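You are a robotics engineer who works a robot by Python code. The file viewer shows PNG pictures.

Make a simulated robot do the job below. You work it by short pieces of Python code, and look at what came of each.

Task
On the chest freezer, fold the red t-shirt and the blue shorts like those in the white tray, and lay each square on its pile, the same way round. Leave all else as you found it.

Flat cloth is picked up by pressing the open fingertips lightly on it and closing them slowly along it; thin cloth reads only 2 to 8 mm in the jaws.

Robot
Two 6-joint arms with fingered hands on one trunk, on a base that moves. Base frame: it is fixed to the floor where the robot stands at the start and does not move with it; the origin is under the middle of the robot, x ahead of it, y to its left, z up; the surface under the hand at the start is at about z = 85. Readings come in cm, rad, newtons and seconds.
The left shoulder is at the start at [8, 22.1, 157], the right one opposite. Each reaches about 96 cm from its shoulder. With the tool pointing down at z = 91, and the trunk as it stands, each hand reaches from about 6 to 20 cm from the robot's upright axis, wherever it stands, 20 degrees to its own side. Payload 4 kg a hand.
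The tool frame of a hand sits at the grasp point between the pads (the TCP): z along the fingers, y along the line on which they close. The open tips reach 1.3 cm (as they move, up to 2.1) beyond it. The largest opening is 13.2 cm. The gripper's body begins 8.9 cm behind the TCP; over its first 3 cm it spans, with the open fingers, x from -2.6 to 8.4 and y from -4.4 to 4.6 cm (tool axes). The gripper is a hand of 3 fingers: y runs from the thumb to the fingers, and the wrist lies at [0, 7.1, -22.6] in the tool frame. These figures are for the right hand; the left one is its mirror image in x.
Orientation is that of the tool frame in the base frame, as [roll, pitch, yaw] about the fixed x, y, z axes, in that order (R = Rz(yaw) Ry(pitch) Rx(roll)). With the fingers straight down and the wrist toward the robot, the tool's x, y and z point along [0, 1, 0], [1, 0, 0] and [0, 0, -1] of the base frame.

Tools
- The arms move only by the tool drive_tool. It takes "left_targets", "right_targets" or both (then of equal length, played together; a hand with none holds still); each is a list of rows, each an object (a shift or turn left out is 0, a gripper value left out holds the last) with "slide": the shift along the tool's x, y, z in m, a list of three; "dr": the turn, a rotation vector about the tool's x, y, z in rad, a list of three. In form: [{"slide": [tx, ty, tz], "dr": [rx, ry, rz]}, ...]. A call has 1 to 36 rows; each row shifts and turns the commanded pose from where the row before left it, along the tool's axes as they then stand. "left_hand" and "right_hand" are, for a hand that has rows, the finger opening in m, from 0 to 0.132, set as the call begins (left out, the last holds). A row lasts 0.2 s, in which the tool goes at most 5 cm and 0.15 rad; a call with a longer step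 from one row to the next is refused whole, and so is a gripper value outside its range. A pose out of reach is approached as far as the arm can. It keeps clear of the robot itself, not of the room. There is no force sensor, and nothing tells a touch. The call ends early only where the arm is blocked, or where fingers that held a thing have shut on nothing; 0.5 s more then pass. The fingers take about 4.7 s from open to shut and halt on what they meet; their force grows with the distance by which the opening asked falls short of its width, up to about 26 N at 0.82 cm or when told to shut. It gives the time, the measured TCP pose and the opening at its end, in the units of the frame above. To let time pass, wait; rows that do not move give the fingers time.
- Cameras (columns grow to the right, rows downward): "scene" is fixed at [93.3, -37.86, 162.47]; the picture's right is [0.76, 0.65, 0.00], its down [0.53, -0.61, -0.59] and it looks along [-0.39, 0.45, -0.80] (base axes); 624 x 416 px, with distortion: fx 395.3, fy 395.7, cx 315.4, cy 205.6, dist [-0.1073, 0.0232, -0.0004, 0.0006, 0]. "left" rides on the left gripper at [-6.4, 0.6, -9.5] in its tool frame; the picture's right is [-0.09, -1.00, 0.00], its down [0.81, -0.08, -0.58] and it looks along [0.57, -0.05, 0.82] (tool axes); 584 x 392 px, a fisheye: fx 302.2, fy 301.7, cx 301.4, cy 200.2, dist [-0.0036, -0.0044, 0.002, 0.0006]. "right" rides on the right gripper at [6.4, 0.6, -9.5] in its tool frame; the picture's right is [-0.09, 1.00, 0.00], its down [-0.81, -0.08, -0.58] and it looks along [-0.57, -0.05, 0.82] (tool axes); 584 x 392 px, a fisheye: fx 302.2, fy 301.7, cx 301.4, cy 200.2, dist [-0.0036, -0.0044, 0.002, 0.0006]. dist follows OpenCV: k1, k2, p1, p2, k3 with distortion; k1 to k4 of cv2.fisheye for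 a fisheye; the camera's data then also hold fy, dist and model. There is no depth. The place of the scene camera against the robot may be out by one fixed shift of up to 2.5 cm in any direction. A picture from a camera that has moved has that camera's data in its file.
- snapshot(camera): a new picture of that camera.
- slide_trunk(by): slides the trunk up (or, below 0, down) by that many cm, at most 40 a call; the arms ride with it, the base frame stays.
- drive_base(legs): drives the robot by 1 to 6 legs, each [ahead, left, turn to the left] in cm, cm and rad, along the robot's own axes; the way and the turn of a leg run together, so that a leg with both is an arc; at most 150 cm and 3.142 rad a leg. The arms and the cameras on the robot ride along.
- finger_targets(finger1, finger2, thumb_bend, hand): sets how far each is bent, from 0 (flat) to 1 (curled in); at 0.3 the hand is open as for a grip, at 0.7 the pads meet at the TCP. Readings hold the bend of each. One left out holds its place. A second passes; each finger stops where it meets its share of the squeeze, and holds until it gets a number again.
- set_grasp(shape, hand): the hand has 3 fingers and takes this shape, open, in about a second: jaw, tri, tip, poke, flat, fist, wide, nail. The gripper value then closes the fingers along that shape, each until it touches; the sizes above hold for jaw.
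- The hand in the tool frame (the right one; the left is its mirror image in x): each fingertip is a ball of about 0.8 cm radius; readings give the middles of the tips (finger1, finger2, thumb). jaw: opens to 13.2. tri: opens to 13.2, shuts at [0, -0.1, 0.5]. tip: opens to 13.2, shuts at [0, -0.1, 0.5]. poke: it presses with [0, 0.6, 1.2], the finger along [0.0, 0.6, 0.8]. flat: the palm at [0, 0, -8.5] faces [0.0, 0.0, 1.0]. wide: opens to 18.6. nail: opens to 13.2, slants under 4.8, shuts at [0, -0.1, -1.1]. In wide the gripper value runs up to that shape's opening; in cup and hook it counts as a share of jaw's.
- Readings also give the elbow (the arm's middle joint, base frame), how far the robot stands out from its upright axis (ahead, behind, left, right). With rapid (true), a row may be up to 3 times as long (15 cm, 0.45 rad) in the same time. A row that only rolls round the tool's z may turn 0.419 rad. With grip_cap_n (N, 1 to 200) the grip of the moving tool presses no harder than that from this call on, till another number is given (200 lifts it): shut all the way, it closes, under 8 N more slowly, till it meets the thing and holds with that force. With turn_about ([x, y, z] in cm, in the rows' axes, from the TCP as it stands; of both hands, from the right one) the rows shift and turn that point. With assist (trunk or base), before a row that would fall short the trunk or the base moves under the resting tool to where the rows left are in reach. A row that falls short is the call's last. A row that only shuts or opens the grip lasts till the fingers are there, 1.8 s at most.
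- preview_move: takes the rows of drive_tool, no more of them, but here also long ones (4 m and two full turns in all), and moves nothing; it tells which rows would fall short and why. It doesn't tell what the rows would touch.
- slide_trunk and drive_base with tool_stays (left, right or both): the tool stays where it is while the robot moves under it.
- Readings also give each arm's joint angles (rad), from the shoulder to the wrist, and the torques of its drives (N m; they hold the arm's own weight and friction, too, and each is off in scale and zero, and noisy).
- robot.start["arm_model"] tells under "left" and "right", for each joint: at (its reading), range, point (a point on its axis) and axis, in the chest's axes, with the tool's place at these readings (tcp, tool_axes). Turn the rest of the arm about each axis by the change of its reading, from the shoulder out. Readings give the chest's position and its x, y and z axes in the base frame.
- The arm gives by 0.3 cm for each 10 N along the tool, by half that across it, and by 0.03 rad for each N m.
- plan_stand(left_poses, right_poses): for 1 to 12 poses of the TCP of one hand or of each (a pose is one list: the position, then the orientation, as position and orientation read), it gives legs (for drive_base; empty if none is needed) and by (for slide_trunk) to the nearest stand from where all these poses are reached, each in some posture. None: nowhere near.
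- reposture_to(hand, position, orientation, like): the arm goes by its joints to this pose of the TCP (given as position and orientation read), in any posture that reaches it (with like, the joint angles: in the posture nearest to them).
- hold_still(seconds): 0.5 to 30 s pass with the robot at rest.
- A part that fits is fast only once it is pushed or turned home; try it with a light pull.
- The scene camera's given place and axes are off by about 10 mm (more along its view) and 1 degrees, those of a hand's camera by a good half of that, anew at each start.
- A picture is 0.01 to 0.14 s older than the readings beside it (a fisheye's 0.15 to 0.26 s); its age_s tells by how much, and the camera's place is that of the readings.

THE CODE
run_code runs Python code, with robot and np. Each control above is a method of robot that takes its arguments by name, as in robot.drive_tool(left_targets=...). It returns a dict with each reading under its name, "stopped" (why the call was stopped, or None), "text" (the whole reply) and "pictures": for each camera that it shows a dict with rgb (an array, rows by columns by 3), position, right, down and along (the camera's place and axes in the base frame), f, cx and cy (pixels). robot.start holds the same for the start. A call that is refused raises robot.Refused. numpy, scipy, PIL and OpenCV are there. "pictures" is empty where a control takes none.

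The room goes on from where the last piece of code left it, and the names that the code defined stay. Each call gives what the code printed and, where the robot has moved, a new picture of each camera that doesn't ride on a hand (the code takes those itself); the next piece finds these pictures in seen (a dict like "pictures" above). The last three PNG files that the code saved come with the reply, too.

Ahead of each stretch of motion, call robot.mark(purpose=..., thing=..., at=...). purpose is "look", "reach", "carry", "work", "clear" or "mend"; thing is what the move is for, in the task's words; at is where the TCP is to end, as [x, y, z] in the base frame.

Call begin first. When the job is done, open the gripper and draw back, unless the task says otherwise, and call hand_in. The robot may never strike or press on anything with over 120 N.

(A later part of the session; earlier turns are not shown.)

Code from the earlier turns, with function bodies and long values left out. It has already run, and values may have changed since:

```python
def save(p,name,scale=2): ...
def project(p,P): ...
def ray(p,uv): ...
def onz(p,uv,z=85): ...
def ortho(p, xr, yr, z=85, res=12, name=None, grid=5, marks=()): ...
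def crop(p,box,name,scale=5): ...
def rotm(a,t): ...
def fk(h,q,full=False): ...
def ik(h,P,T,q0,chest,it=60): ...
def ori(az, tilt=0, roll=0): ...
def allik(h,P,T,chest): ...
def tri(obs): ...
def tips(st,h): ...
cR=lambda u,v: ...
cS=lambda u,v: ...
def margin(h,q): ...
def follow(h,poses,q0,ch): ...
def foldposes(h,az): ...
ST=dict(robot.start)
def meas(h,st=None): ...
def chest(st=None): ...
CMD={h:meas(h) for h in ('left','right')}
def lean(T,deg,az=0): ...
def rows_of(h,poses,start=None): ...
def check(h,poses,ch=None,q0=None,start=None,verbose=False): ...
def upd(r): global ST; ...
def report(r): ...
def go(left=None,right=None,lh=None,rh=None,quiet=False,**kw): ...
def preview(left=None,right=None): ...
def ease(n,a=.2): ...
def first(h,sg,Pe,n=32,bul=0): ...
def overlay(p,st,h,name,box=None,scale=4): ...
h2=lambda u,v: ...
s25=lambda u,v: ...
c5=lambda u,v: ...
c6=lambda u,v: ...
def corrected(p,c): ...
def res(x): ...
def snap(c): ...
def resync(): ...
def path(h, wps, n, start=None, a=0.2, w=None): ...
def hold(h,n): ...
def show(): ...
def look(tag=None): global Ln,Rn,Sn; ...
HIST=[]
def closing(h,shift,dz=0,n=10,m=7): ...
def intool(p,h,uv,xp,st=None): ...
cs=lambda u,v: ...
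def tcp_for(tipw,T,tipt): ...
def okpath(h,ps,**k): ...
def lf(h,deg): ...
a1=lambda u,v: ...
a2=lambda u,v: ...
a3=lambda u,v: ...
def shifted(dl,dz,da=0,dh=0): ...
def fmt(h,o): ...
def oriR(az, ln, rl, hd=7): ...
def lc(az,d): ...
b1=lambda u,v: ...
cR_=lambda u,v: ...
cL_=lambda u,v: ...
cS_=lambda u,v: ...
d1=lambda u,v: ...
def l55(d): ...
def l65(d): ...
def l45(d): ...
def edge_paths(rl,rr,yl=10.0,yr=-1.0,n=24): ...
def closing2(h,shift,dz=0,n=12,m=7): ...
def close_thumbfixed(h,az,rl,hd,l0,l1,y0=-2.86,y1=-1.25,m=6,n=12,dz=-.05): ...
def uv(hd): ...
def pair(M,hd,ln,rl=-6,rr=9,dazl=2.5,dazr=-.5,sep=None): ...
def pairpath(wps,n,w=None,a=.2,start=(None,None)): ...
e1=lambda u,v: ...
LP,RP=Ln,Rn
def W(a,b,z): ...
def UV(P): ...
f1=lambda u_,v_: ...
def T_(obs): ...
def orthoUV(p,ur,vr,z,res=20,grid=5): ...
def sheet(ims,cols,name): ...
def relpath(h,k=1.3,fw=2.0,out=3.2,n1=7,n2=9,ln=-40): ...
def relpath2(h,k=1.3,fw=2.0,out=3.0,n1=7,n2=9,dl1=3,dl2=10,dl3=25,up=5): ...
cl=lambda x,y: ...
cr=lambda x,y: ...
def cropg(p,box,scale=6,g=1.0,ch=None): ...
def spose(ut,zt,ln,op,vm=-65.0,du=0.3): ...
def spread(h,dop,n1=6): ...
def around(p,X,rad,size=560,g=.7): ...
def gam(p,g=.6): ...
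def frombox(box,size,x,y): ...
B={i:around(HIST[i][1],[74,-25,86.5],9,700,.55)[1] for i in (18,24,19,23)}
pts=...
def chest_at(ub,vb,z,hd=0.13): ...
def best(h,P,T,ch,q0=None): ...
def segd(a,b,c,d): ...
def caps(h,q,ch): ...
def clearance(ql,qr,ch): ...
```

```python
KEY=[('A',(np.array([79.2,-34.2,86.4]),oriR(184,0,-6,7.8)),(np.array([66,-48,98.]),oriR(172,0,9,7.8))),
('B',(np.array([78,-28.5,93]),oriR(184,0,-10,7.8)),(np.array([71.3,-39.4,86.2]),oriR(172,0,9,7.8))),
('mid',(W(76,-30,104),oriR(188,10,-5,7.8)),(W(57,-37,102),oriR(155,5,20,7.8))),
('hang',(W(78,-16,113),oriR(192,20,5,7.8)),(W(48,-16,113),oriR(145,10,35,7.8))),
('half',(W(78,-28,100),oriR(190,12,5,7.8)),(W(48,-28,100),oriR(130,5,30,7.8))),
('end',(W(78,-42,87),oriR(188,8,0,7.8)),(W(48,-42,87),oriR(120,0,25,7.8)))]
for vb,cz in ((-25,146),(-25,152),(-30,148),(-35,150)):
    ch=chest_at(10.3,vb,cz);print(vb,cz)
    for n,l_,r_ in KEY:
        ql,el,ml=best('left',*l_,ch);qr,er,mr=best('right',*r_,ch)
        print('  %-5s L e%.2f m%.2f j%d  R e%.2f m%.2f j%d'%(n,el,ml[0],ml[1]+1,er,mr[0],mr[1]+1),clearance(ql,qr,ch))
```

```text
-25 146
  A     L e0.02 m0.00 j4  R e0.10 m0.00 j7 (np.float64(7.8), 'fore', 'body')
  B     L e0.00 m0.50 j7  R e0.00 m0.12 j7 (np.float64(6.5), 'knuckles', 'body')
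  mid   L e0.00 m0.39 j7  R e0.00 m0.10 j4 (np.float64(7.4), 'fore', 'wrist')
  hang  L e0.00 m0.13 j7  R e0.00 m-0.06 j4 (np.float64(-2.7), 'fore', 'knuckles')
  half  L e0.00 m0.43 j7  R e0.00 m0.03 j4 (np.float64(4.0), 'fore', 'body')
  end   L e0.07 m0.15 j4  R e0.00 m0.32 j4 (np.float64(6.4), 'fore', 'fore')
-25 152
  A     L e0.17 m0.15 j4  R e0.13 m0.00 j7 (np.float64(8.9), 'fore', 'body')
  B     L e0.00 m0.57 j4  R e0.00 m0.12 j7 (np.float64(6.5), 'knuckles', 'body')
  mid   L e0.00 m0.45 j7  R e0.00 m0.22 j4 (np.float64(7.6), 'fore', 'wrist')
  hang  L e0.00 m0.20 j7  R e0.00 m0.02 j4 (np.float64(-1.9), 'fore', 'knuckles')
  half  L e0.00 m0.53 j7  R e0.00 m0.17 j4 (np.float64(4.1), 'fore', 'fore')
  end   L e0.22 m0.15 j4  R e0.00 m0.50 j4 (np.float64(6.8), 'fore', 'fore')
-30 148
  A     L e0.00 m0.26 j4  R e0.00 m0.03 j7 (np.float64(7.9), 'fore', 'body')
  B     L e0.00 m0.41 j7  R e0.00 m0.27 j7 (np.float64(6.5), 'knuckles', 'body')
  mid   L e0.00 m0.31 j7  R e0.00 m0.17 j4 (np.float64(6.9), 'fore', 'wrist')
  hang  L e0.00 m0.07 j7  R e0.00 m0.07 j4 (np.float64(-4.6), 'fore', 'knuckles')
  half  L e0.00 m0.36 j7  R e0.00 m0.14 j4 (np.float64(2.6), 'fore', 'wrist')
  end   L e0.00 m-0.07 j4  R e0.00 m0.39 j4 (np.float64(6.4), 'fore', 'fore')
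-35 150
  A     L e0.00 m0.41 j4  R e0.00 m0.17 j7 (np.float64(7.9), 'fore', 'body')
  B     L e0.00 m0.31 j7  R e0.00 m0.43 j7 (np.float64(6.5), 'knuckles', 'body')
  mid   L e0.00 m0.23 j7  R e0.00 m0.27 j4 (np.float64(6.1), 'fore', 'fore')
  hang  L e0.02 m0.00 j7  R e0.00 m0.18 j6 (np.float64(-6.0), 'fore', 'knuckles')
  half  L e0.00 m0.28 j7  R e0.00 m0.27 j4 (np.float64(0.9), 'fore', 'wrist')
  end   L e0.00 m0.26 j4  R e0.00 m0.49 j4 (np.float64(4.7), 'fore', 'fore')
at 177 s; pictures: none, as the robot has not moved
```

```python
KEY=[('A',(np.array([79.2,-34.2,86.4]),oriR(184,0,-6,7.8)),(np.array([64,-46,98.]),oriR(160,0,9,7.8))),
('B',(np.array([78,-28.5,93]),oriR(184,0,-10,7.8)),(np.array([71.3,-39.4,86.2]),oriR(168,0,9,7.8))),
('mid',(W(75,-27,104),oriR(195,10,-5,7.8)),(W(57,-39,102),oriR(155,5,15,7.8))),
('hang',(W(74,-12,113),oriR(210,20,0,7.8)),(W(48,-28,113),oriR(145,15,25,7.8))),
('half',(W(76,-25,100),oriR(200,15,0,7.8)),(W(47,-35,100),oriR(133,8,25,7.8))),
('end',(W(77,-40,87),oriR(190,15,0,7.8)),(W(47,-43,87),oriR(122,0,20,7.8)))]
for vb,cz in ((-28,148),(-30,150),(-32,152),(-35,152)):
    ch=chest_at(10.3,vb,cz);print(vb,cz)
    for n,l_,r_ in KEY:
        ql,el,ml=best('left',*l_,ch);qr,er,mr=best('right',*r_,ch)
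        print('  %-5s L e%.2f m%.2f j%d  R e%.2f m%.2f j%d'%(n,el,ml[0],ml[1]+1,er,mr[0],mr[1]+1),clearance(ql,qr,ch))
```

```text
-28 148
  A     L e0.00 m0.01 j4  R e0.00 m0.24 j4 (np.float64(6.8), 'fore', 'body')
  B     L e0.00 m0.46 j7  R e0.00 m0.30 j7 (np.float64(6.5), 'knuckles', 'body')
  mid   L e0.00 m0.43 j7  R e0.00 m0.15 j4 (np.float64(8.8), 'fore', 'fore')
  hang  L e0.00 m0.34 j4  R e0.00 m-0.18 j4 (np.float64(8.3), 'fore', 'knuckles')
  half  L e0.00 m0.58 j7  R e0.00 m-0.00 j4 (np.float64(10.1), 'fore', 'knuckles')
  end   L e0.00 m0.32 j4  R e0.00 m0.35 j4 (np.float64(4.8), 'fore', 'fore')
-30 150
  A     L e0.00 m-0.07 j4  R e0.00 m0.28 j4 (np.float64(6.8), 'fore', 'body')
  B     L e0.00 m0.43 j7  R e0.00 m0.38 j7 (np.float64(6.5), 'knuckles', 'body')
  mid   L e0.00 m0.42 j7  R e0.00 m0.21 j4 (np.float64(8.4), 'fore', 'fore')
  hang  L e0.00 m0.36 j4  R e0.00 m-0.11 j4 (np.float64(7.7), 'fore', 'knuckles')
  half  L e0.00 m0.57 j7  R e0.00 m0.07 j4 (np.float64(9.9), 'fore', 'fore')
  end   L e0.00 m0.28 j4  R e0.00 m0.42 j4 (np.float64(4.5), 'fore', 'fore')
-32 152
  A     L e0.01 m-0.13 j4  R e0.00 m0.33 j4 (np.float64(6.8), 'fore', 'body')
  B     L e0.00 m0.40 j7  R e0.00 m0.45 j7 (np.float64(6.5), 'knuckles', 'body')
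  mid   L e0.00 m0.39 j7  R e0.00 m0.27 j4 (np.float64(8.1), 'fore', 'fore')
  hang  L e0.00 m0.37 j7  R e0.00 m-0.04 j4 (np.float64(7.2), 'fore', 'knuckles')
  half  L e0.00 m0.56 j7  R e0.00 m0.14 j4 (np.float64(9.1), 'fore', 'fore')
  end   L e0.00 m0.22 j4  R e0.00 m0.50 j4 (np.float64(4.4), 'fore', 'fore')
-35 152
  A     L e0.00 m0.24 j4  R e0.00 m0.33 j4 (np.float64(6.8), 'fore', 'body')
  B     L e0.00 m0.32 j7  R e0.00 m0.54 j7 (np.float64(6.5), 'knuckles', 'body')
  mid   L e0.00 m0.33 j7  R e0.00 m0.31 j4 (np.float64(7.5), 'fore', 'fore')
  hang  L e0.00 m0.30 j7  R e0.00 m0.03 j4 (np.float64(6.0), 'fore', 'knuckles')
  half  L e0.00 m0.49 j7  R e0.00 m0.18 j4 (np.float64(8.1), 'fore', 'fore')
  end   L e0.00 m0.40 j4  R e0.00 m0.53 j4 (np.float64(3.5), 'fore', 'fore')
at 177 s; pictures: none, as the robot has not moved
```

```python
Tr=oriR(182,0,4,7.8)
Pp=tcp_for(W(56.8,-66.3,91.1),Tr,[0,-1.9,.42])
b=path('right',[(Pp+[0,0,3.5],Tr),(Pp,Tr)],8,w=[2,1.3])
b+=[b[-1]]*2
b+=path('right',[(Pp+[0,0,3],Tr),(W(54.5,-71,100),oriR(172,0,9,7.8))],8,start=b[-1],w=[1,2])
a=path('left',[(W(57,-54.5,101),oriR(189,0,-6,7.8)),(W(62,-56,101),oriR(186,0,-6,7.8))],18,w=[1,2])
ol=check('left',a);orr=check('right',b)
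print(min(clearance(x[0],y[0],chest()) for x,y in zip(ol,orr)))
if max(e for q,e in ol+orr)<3e-3:
    robot.mark(purpose='work',thing='red t-shirt (pat it flat on the pile)',at=list(map(float,Pp)))
    r=go(a,b,3.4,2.2);look()
```

```text
left n 18 maxerr 0.000 margin 0.19 j7 row17 step 1.3cm 0.013rad dq 0.03 qend [-0.31  0.21  0.    1.68 -0.11 -1.2  -2.81]
right n 18 maxerr 0.000 margin 0.31 j7 row0 step 2.1cm 0.046rad dq 0.05 qend [-0.3   0.01  0.    1.91 -0.24 -1.29 -2.53]
(np.float64(2.7), 'body', 'body')
t 181.2 stopped None
  left [ 68.97 -47.04 101.04] err [-0.06  0.03  0.04] rot 0.003 open 3.43
  right [ 63.59 -62.94 100.18] err [-0.04  0.01  0.18] rot 0.003 open 2.39
at 181 s; pictures: scene, left.png, right.png
```

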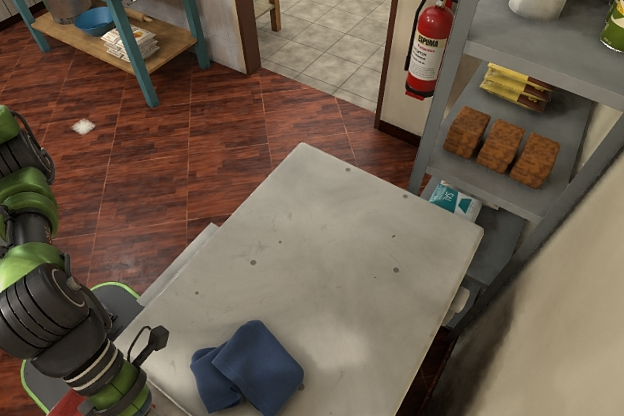

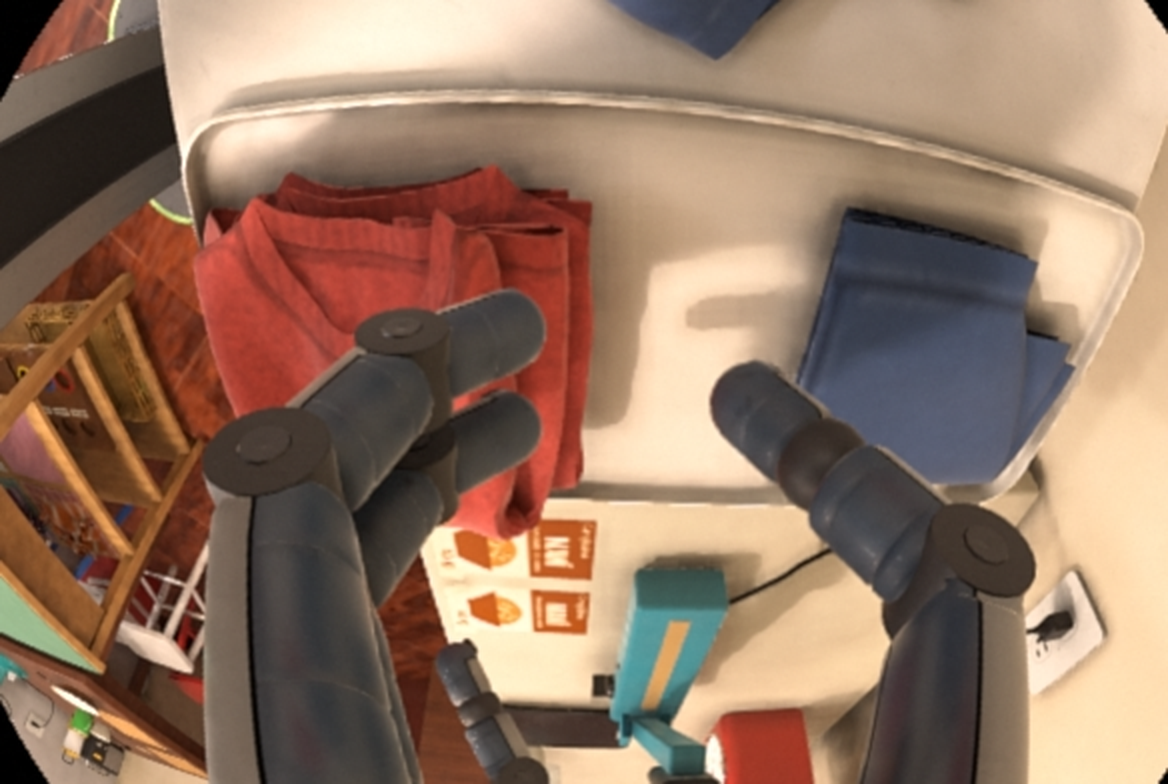

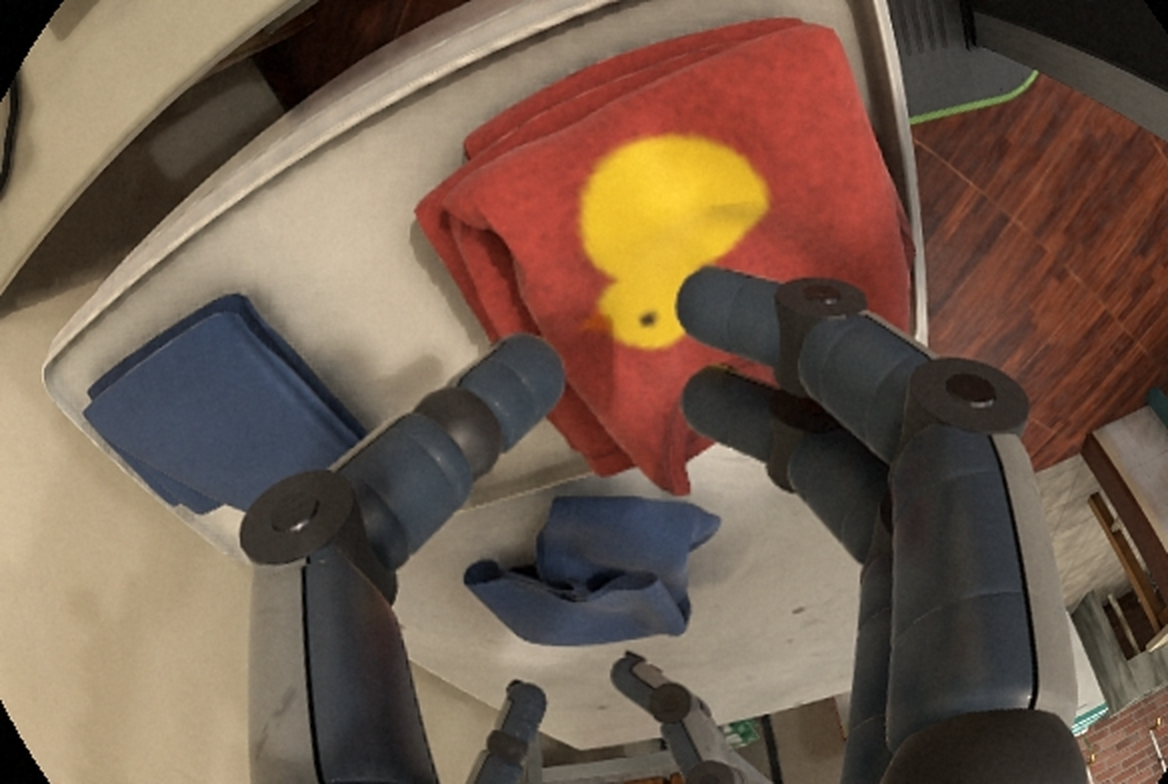

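```python
LB,RB=Ln,Rn
b_=ST['robot x, y, heading'];print(UV(np.array([b_[0],b_[1],0])))
d=W(10.2,-35,0)-np.array([b_[0],b_[1],0]);hd=b_[2]
leg=[float(d[0]*np.cos(hd)+d[1]*np.sin(hd)),float(-d[0]*np.sin(hd)+d[1]*np.cos(hd)),0.0];print(leg)
robot.mark(purpose='reach',thing='blue shorts',at=list(map(float,CMD['left'][0]+d)))
r=robot.drive_base(legs=[leg]);upd(r);resync();print(r['stopped'],ST['robot x, y, heading'],ST['chest position'],CMD['left'][0],CMD['right'][0])
look()
```

```text
[  4.31 -61.21   0.  ]
[5.726533496323391, 26.247247224121917, 0.0]
None [14.54, -33.37, 0.133] [15.04, -33.97, 151.97] [ 71.33 -20.74 101.11] [ 65.96 -36.65 100.09]
at 183 s; pictures: scene, left.png, right.png
```

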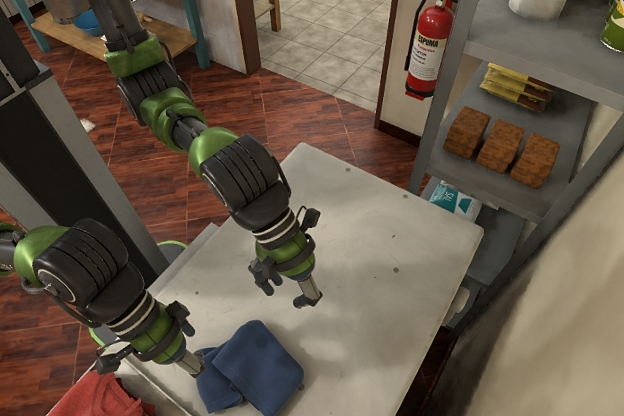

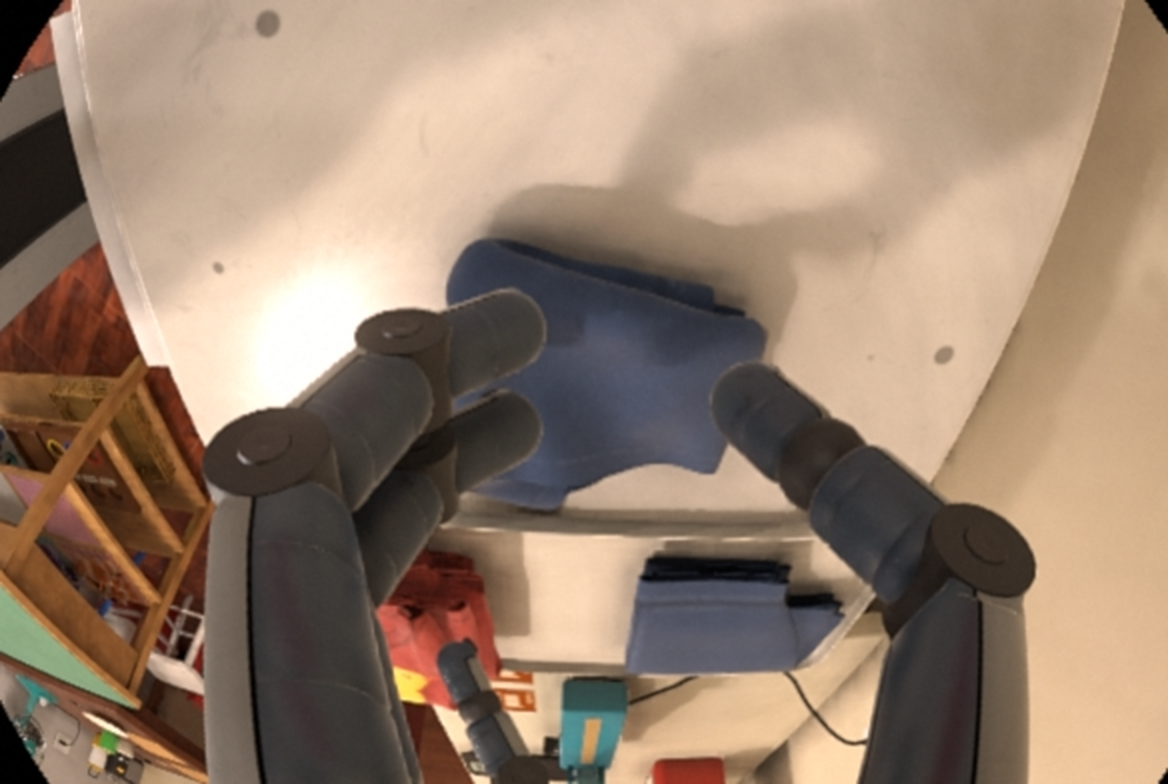

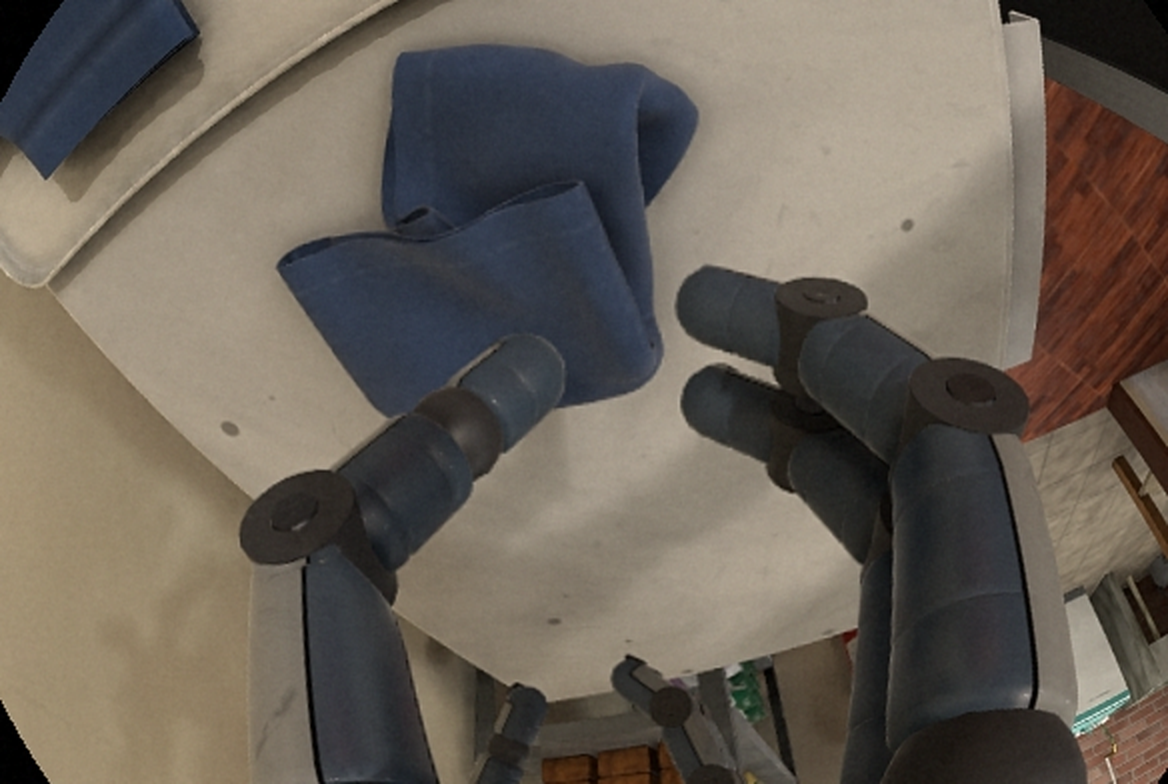

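```python
print('A',tri([(Ln,h2(715,473)),(Rn,h2(277,266))]),tri([(RB,h2(465,578)),(Rn,h2(277,266)),(Ln,h2(715,473))]))
print('B',tri([(Ln,h2(556,508)),(Rn,h2(399,53))]),tri([(RB,h2(553,497)),(Rn,h2(399,53)),(LB,h2(717,57))]))
print('A inner',tri([(RB,h2(655,578)),(Rn,h2(582,183))]))
sheet([ortho(gam(p),(58,86),(-47,-19),z,20) for p,z in ((Rn,87),(Rn,86),(Ln,87),(RB,86))],2,'a.png')
cropg(Ln,(305,265,435,345),9,.5).save('b.png')
```

```text
A (array([ 80.38, -36.35,  87.18]), [0.1, 0.1]) (array([ 80.3 , -36.36,  87.11]), [1.5, 1.1, 1.0])
B (array([ 72.08, -42.6 ,  85.88]), [1.7, 2.8]) (array([ 71.78, -42.22,  85.81]), [1.8, 4.5, 3.8])
A inner (array([ 66.5 , -36.58,  89.67]), [0.2, 0.3])
at 183 s; pictures: a.png, b.png
```

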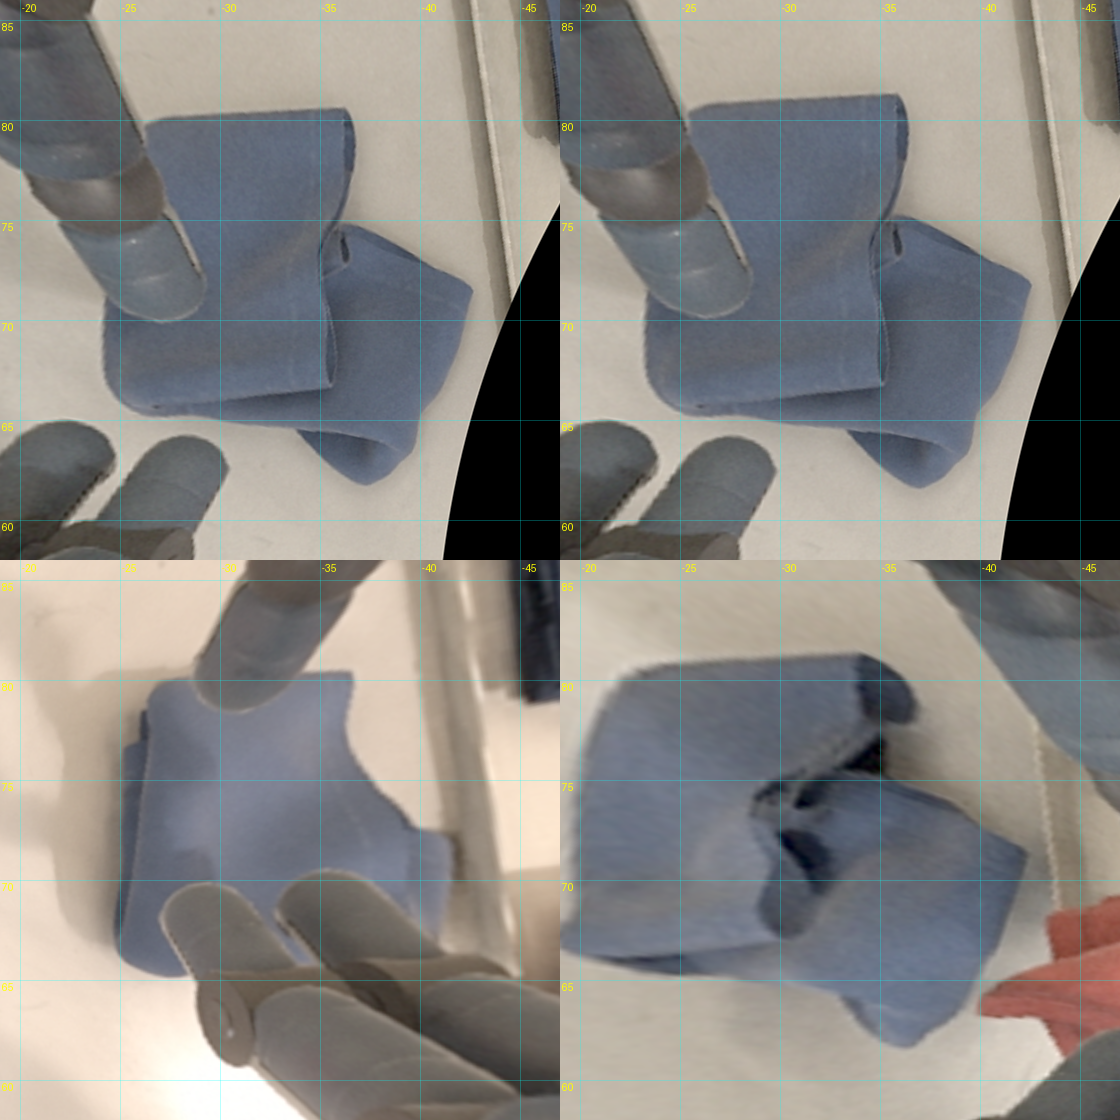

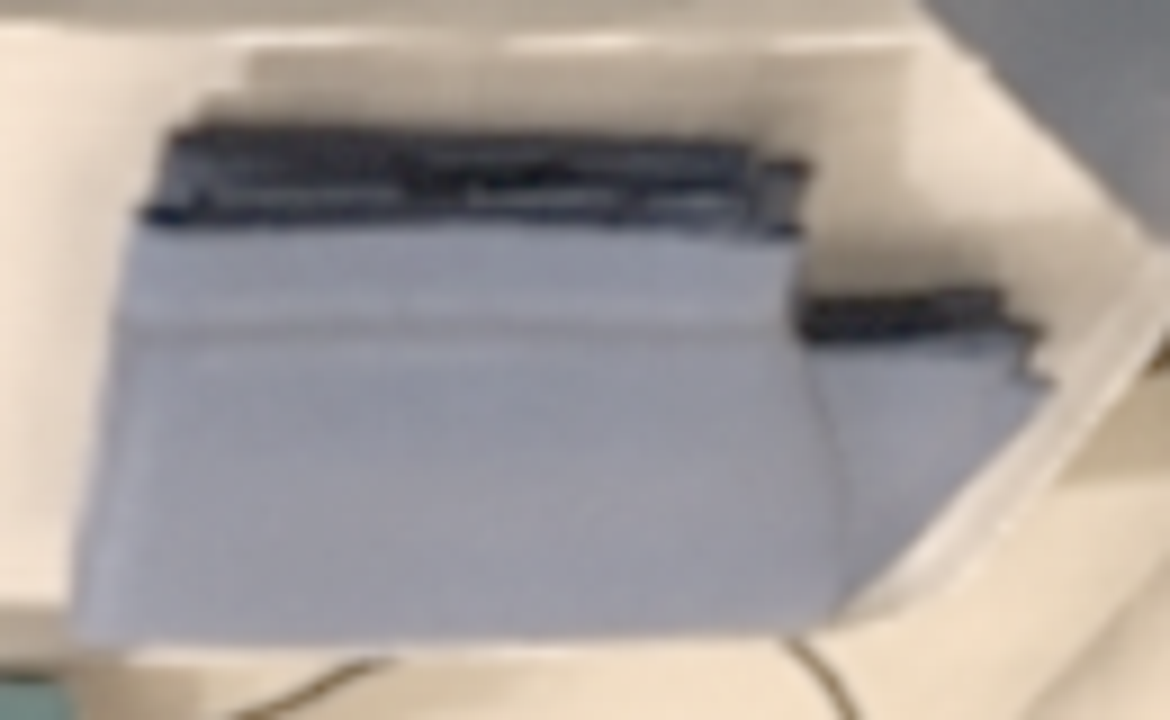

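```python
TA=oriR(184,2,-4,7.8)
PA=tcp_for([82.0,-34.3,86.15],TA,[0,-2.35,.42])
a=path('left',[(PA+[-.5,2,7],TA),(PA+[0,0,2.2],TA),(PA,TA)],13,w=[3,1.2,1])
TB=oriR(165,0,9,7.8)
b=path('right',[(np.array([65.5,-46.5,97.]),TB)],13)
def both(a,b):
    ol=check('left',a);orr=check('right',b)
    c=min(clearance(x[0],y[0],chest()) for x,y in zip(ol,orr));print('clearance',c)
    return max(e for q,e in ol+orr)<3e-3 and c[0]>1.5
if both(a,b):
    robot.mark(purpose='reach',thing='blue shorts (hem corner of the top leg)',at=list(map(float,PA)))
    r=go(a,b,3.1,3.0);show();look()
```

```text
left n 13 maxerr 0.000 margin 0.20 j7 row0 step 3.0cm 0.010rad dq 0.15 qend [-0.54  0.67  0.    0.52 -0.52 -0.55 -2.28]
right n 13 maxerr 0.000 margin 0.38 j7 row12 step 1.0cm 0.012rad dq 0.02 qend [-0.06 -0.09  0.    1.93 -0.18 -1.21 -2.63]
clearance (np.float64(3.8), 'fore', 'body')
t 186.5 stopped None
  left [ 79.79 -34.22  86.77] err [0.15 0.22 0.29] rot 0.004 open 3.09
  right [ 65.47 -46.14  96.99] err [-0.03  0.36 -0.01] rot 0.003 open 3.09
left [[-1.17, 2.16, 0.42], [1.18, 2.37, 0.51], [0.02, -2.49, 0.48]] [0.62, 0.61, 0.61] [0.17, 15.13, -0.36, 6.07, -0.1, 0.19, -0.01] tipz [86.19 86.26 86.38]
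right [[1.19, 2.36, 0.48], [-1.18, 2.26, 0.54], [-0.08, -2.44, 0.39]] [0.61, 0.61, 0.61] [0.54, 5.08, -1.17, 8.19, -0.1, 0.47, 0.11] tipz [96.48 96.76 96.47]
at 187 s; pictures: scene, left.png, right.png
```

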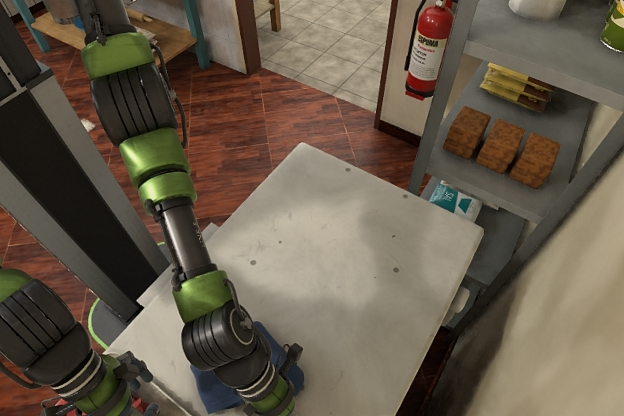

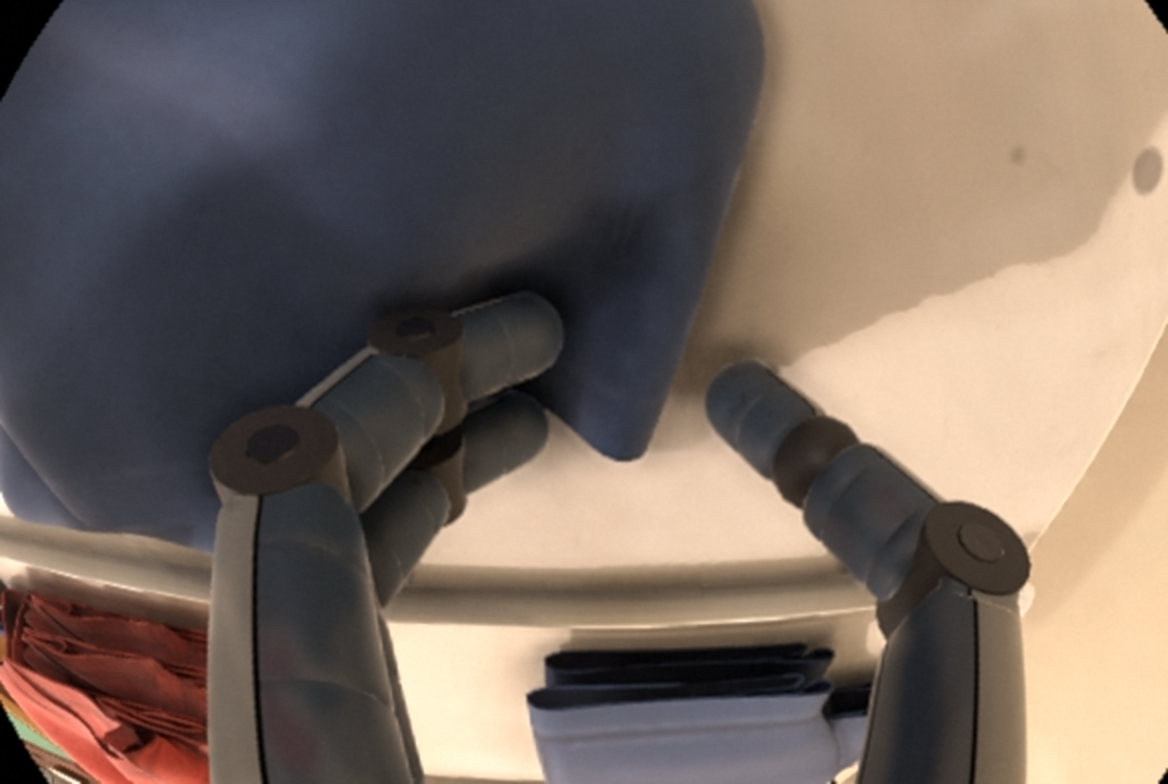

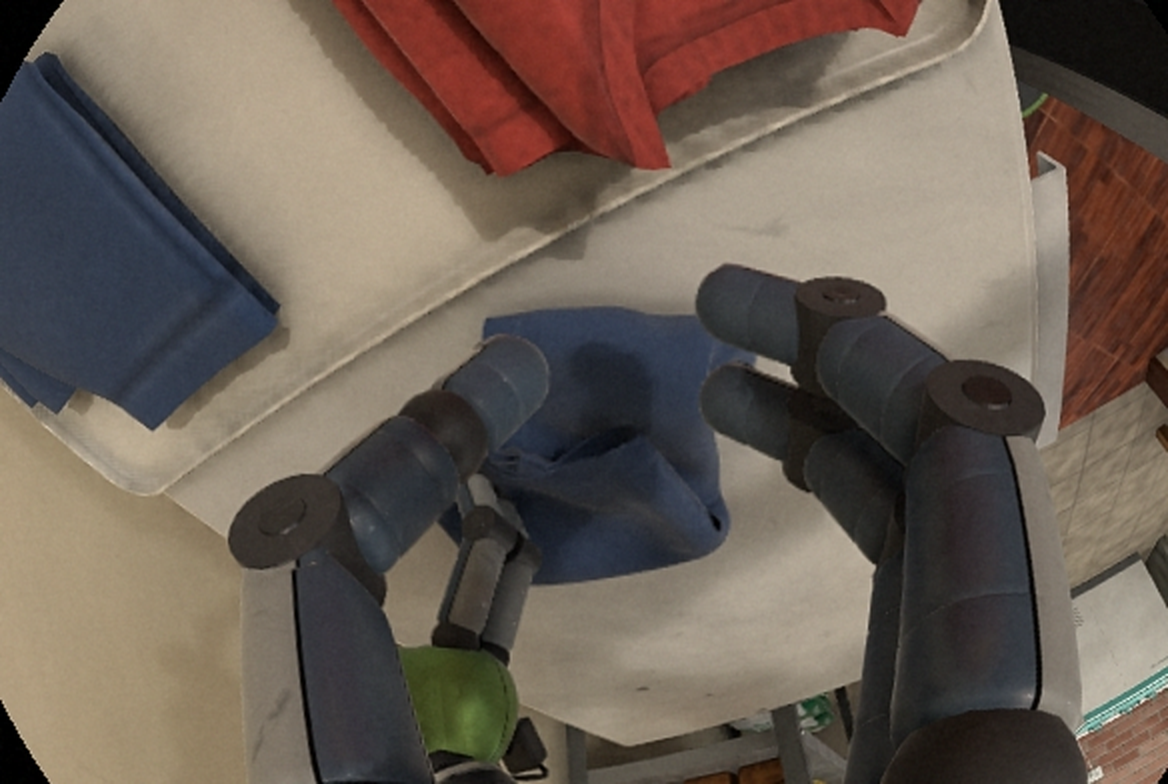

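```python
robot.mark(purpose='reach',thing='blue shorts (hem corner of the top leg)',at=list(map(float,CMD['left'][0])))
r=go(closing('left',1.1,dz=-.1,n=8,m=6),None,0,grip_cap_n=14);show()
tl=ST['left_fingertips']
if not r['stopped']:
    a=path('left',[(CMD['left'][0]+[0,1.2,3.2],TA),(np.array([78.5,-28.8,93.0]),oriR(184,2,-10,7.8))],8)
    if okpath('left',a):
        robot.mark(purpose='work',thing='blue shorts (spread them out)',at=list(map(float,a[-1][0])))
        r=go(a);show()
look()
```

```text
t 188.9 stopped None
  left [ 78.76 -34.36  86.65] err [0.22 0.16 0.32] rot 0.006 open 0.0
  right [ 65.49 -46.14  96.99] err [-0.01  0.36 -0.01] rot 0.003 open 3.09
left [[-1.29, 0.38, 0.53], [1.23, 0.31, 0.65], [-0.07, -0.84, 0.49]] [0.72, 0.72, 0.7] [0.52, 13.99, -0.19, 5.97, -0.24, 0.03, -0.1] tipz [86.01 86.08 86.19]
right [[1.19, 2.36, 0.48], [-1.18, 2.26, 0.54], [-0.08, -2.44, 0.39]] [0.61, 0.61, 0.61] [0.15, 5.82, -1.3, 8.41, -0.06, 0.47, -0.01] tipz [96.48 96.76 96.47]
left n 8 maxerr 0.000 margin 0.35 j7 row7 step 1.5cm 0.026rad dq 0.10 qend [-0.42  0.41  0.    1.14 -0.16 -0.81 -2.65]
t 191.7 stopped None
  left [ 78.52 -28.46  92.98] err [ 0.02  0.34 -0.02] rot 0.006 open 0.0
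  right [ 65.5  -46.11  97.  ] err [0.   0.39 0.  ] rot 0.003 open 3.09
left [[-1.29, 0.38, 0.53], [1.23, 0.31, 0.65], [0.07, -0.79, 0.49]] [0.72, 0.72, 0.7] [-0.28, 15.93, -0.39, 9.4, -0.19, 0.58, 0.02] tipz [92.22 92.54 92.54]
right [[1.19, 2.36, 0.48], [-1.18, 2.26, 0.54], [-0.08, -2.44, 0.39]] [0.61, 0.61, 0.61] [0.2, 4.58, -0.93, 7.63, -0.14, 0.61, 0.18] tipz [96.49 96.77 96.48]
at 192 s; pictures: scene, left.png, right.png
```

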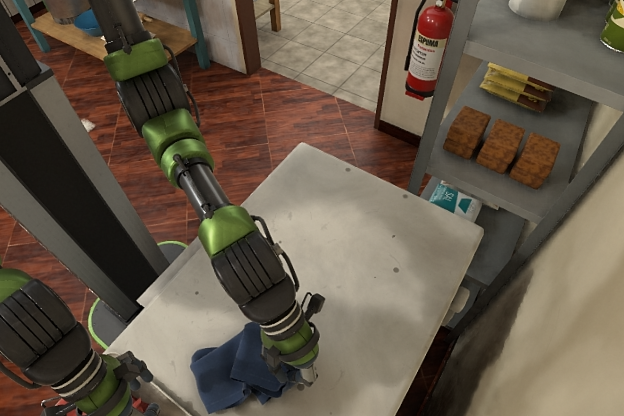

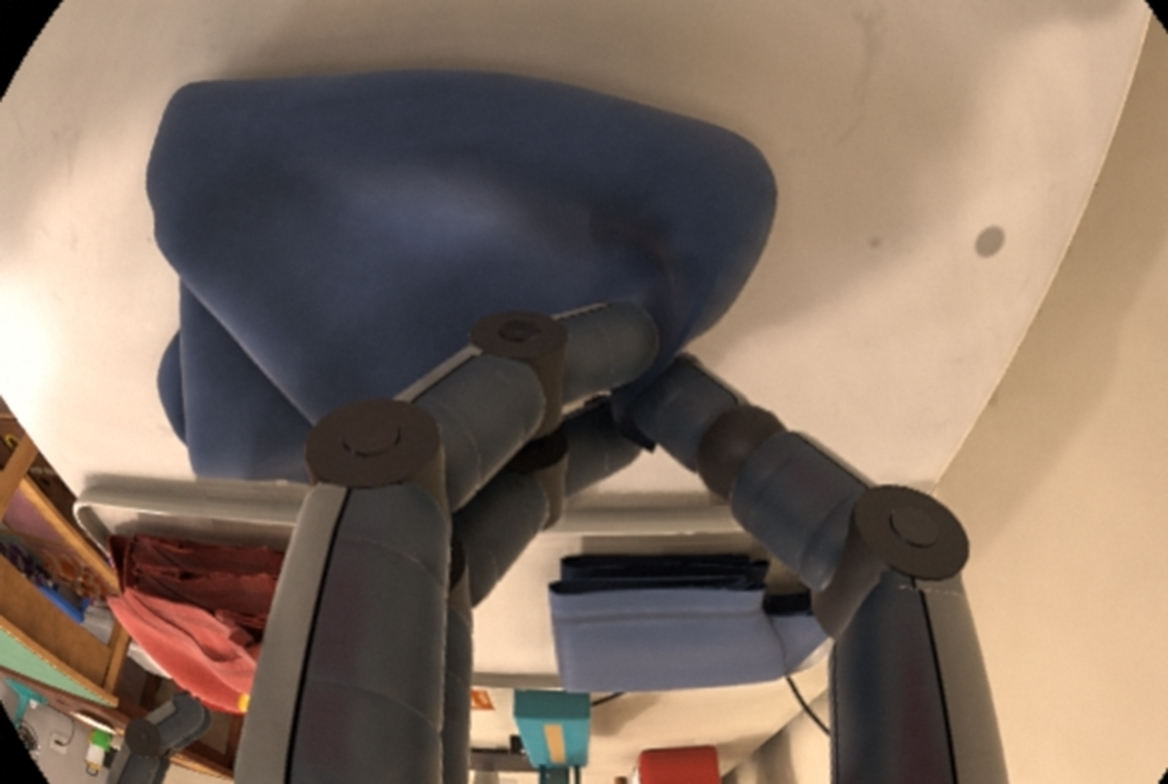

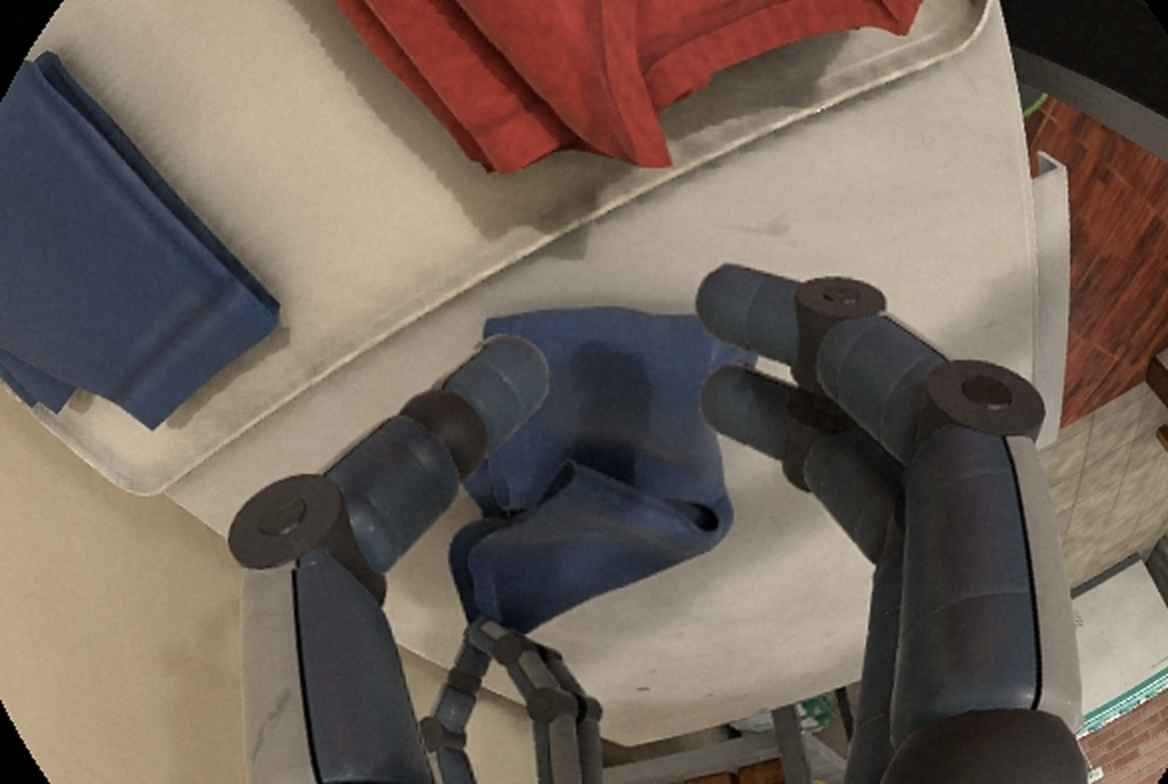

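```python
resync()
TB=lean(ori(160),5,70)
PB=tcp_for([74.0,-40.8,85.95],TB,[0,-2.35,.42])
b=path('right',[(PB+[-1,-.8,5.5],TB),(PB+[0,0,2],TB),(PB,TB)],10,w=[2,1.2,1])
a=[CMD['left']]*10
if both(a,b):
    robot.mark(purpose='reach',thing='blue shorts (hem corner of the other leg)',at=list(map(float,PB)))
    r=go(None,b);show();look()
```

```text
left n 10 maxerr 0.000 margin 0.34 j7 row0 step 0.0cm 0.000rad dq 0.00 qend [-0.41  0.41  0.    1.15 -0.15 -0.81 -2.67]
right n 10 maxerr 0.000 margin 0.40 j7 row0 step 2.6cm 0.032rad dq 0.09 qend [-0.24  0.11  0.    1.38 -0.48 -0.95 -2.22]
clearance (np.float64(4.9), 'fore', 'fore')
t 194.3 stopped None
  left [ 78.5  -28.54  93.02] err [-0.02 -0.08  0.04] rot 0.002 open 0.0
  right [ 71.74 -40.    86.67] err [-0.04  0.03  0.3 ] rot 0.009 open 3.07
left [[-1.29, 0.38, 0.53], [1.23, 0.31, 0.65], [0.07, -0.79, 0.49]] [0.72, 0.72, 0.7] [0.5, 15.81, -0.56, 9.22, -0.09, 0.54, -0.08] tipz [92.26 92.58 92.58]
right [[1.19, 2.36, 0.48], [-1.18, 2.26, 0.54], [-0.08, -2.44, 0.39]] [0.61, 0.61, 0.61] [1.25, 6.47, -1.09, 5.07, -0.25, 0.34, 0.09] tipz [86.1  86.26 86.27]
at 194 s; pictures: scene, left.png, right.png
```

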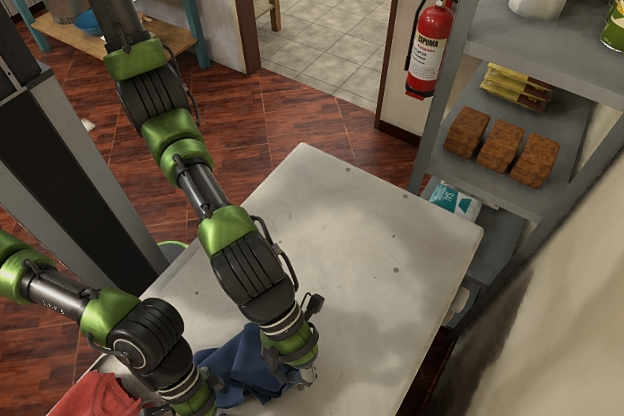

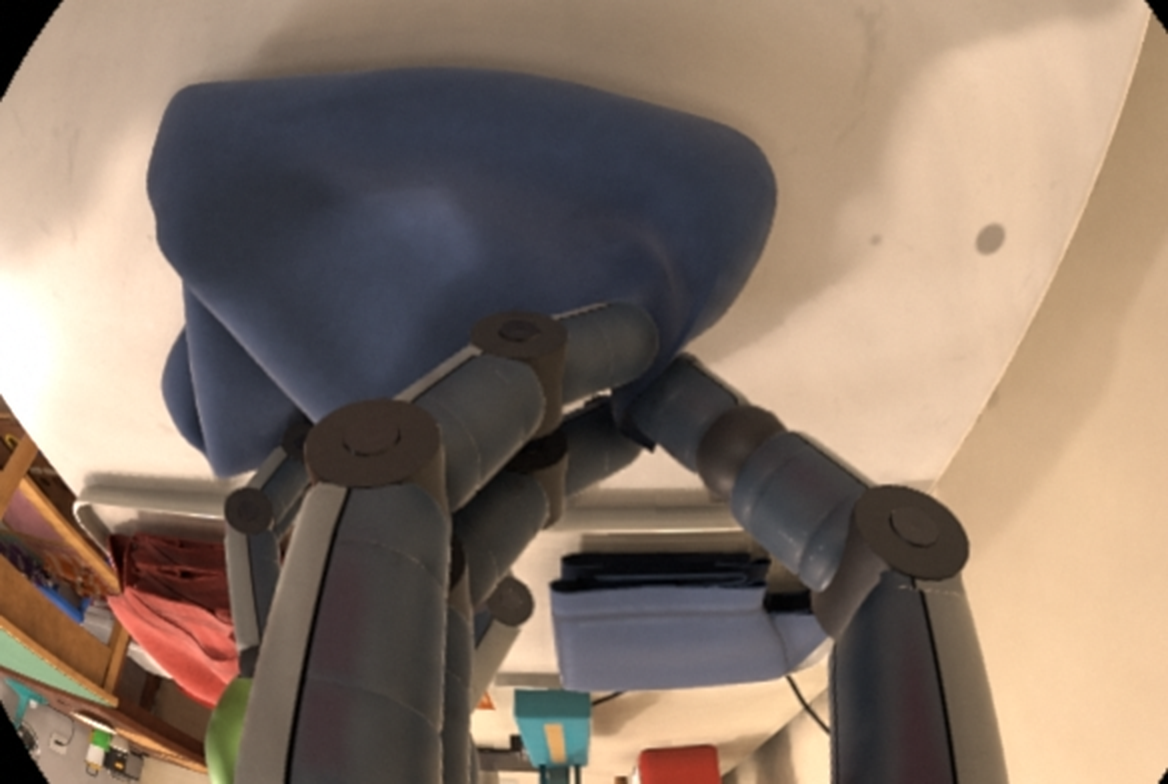

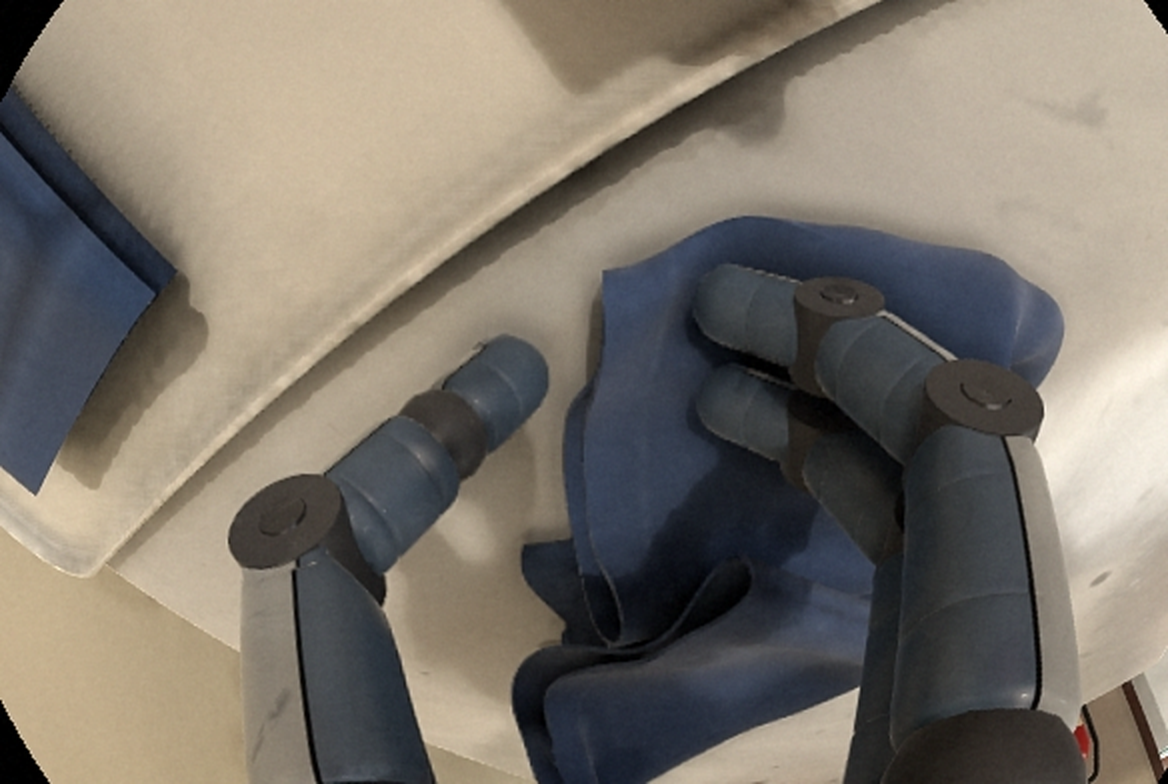

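```python
P,T=CMD['right'];f0=P+T@np.array([0,2.3,.5]);b=[]
for i in range(8):
    s=min(1,(i+1)/6);Ti=lean(T,5*min(1,(i+1)/3),160)
    b.append((tcp_for(f0+[0,0,.02],Ti,[0,2.3-1.45*s,.5]),Ti))
print([np.round(P_+T_@np.array([0,-(2.4-1.5*min(1,(i+1)/6)),.4]),2)[2] for i,(P_,T_) in enumerate(b)])
robot.mark(purpose='reach',thing='blue shorts (hem corner of the other leg)',at=list(map(float,b[-1][0])))
r=go(None,b,None,0,grip_cap_n=14);show();look()
```

```text
[np.float64(85.87), np.float64(85.77), np.float64(85.71), np.float64(85.75), np.float64(85.79), np.float64(85.84), np.float64(85.84), np.float64(85.84)]
t 196.5 stopped None
  left [ 78.5  -28.52  93.02] err [-0.02 -0.06  0.04] rot 0.003 open 0.0
  right [ 70.57 -39.51  86.68] err [0.12 0.04 0.37] rot 0.002 open 0.0
left [[-1.29, 0.38, 0.53], [1.23, 0.31, 0.65], [0.07, -0.79, 0.49]] [0.72, 0.72, 0.7] [0.5, 16.23, -0.47, 9.19, -0.1, 0.54, -0.07] tipz [92.25 92.59 92.59]
right [[1.14, 0.53, 0.5], [-1.18, 0.67, 0.5], [-0.05, -0.91, 0.46]] [0.71, 0.71, 0.7] [0.69, 4.55, -1.37, 3.82, -0.04, -0.2, 0.16] tipz [86.13 86.35 86.15]
at 197 s; pictures: scene, left.png, right.png
```

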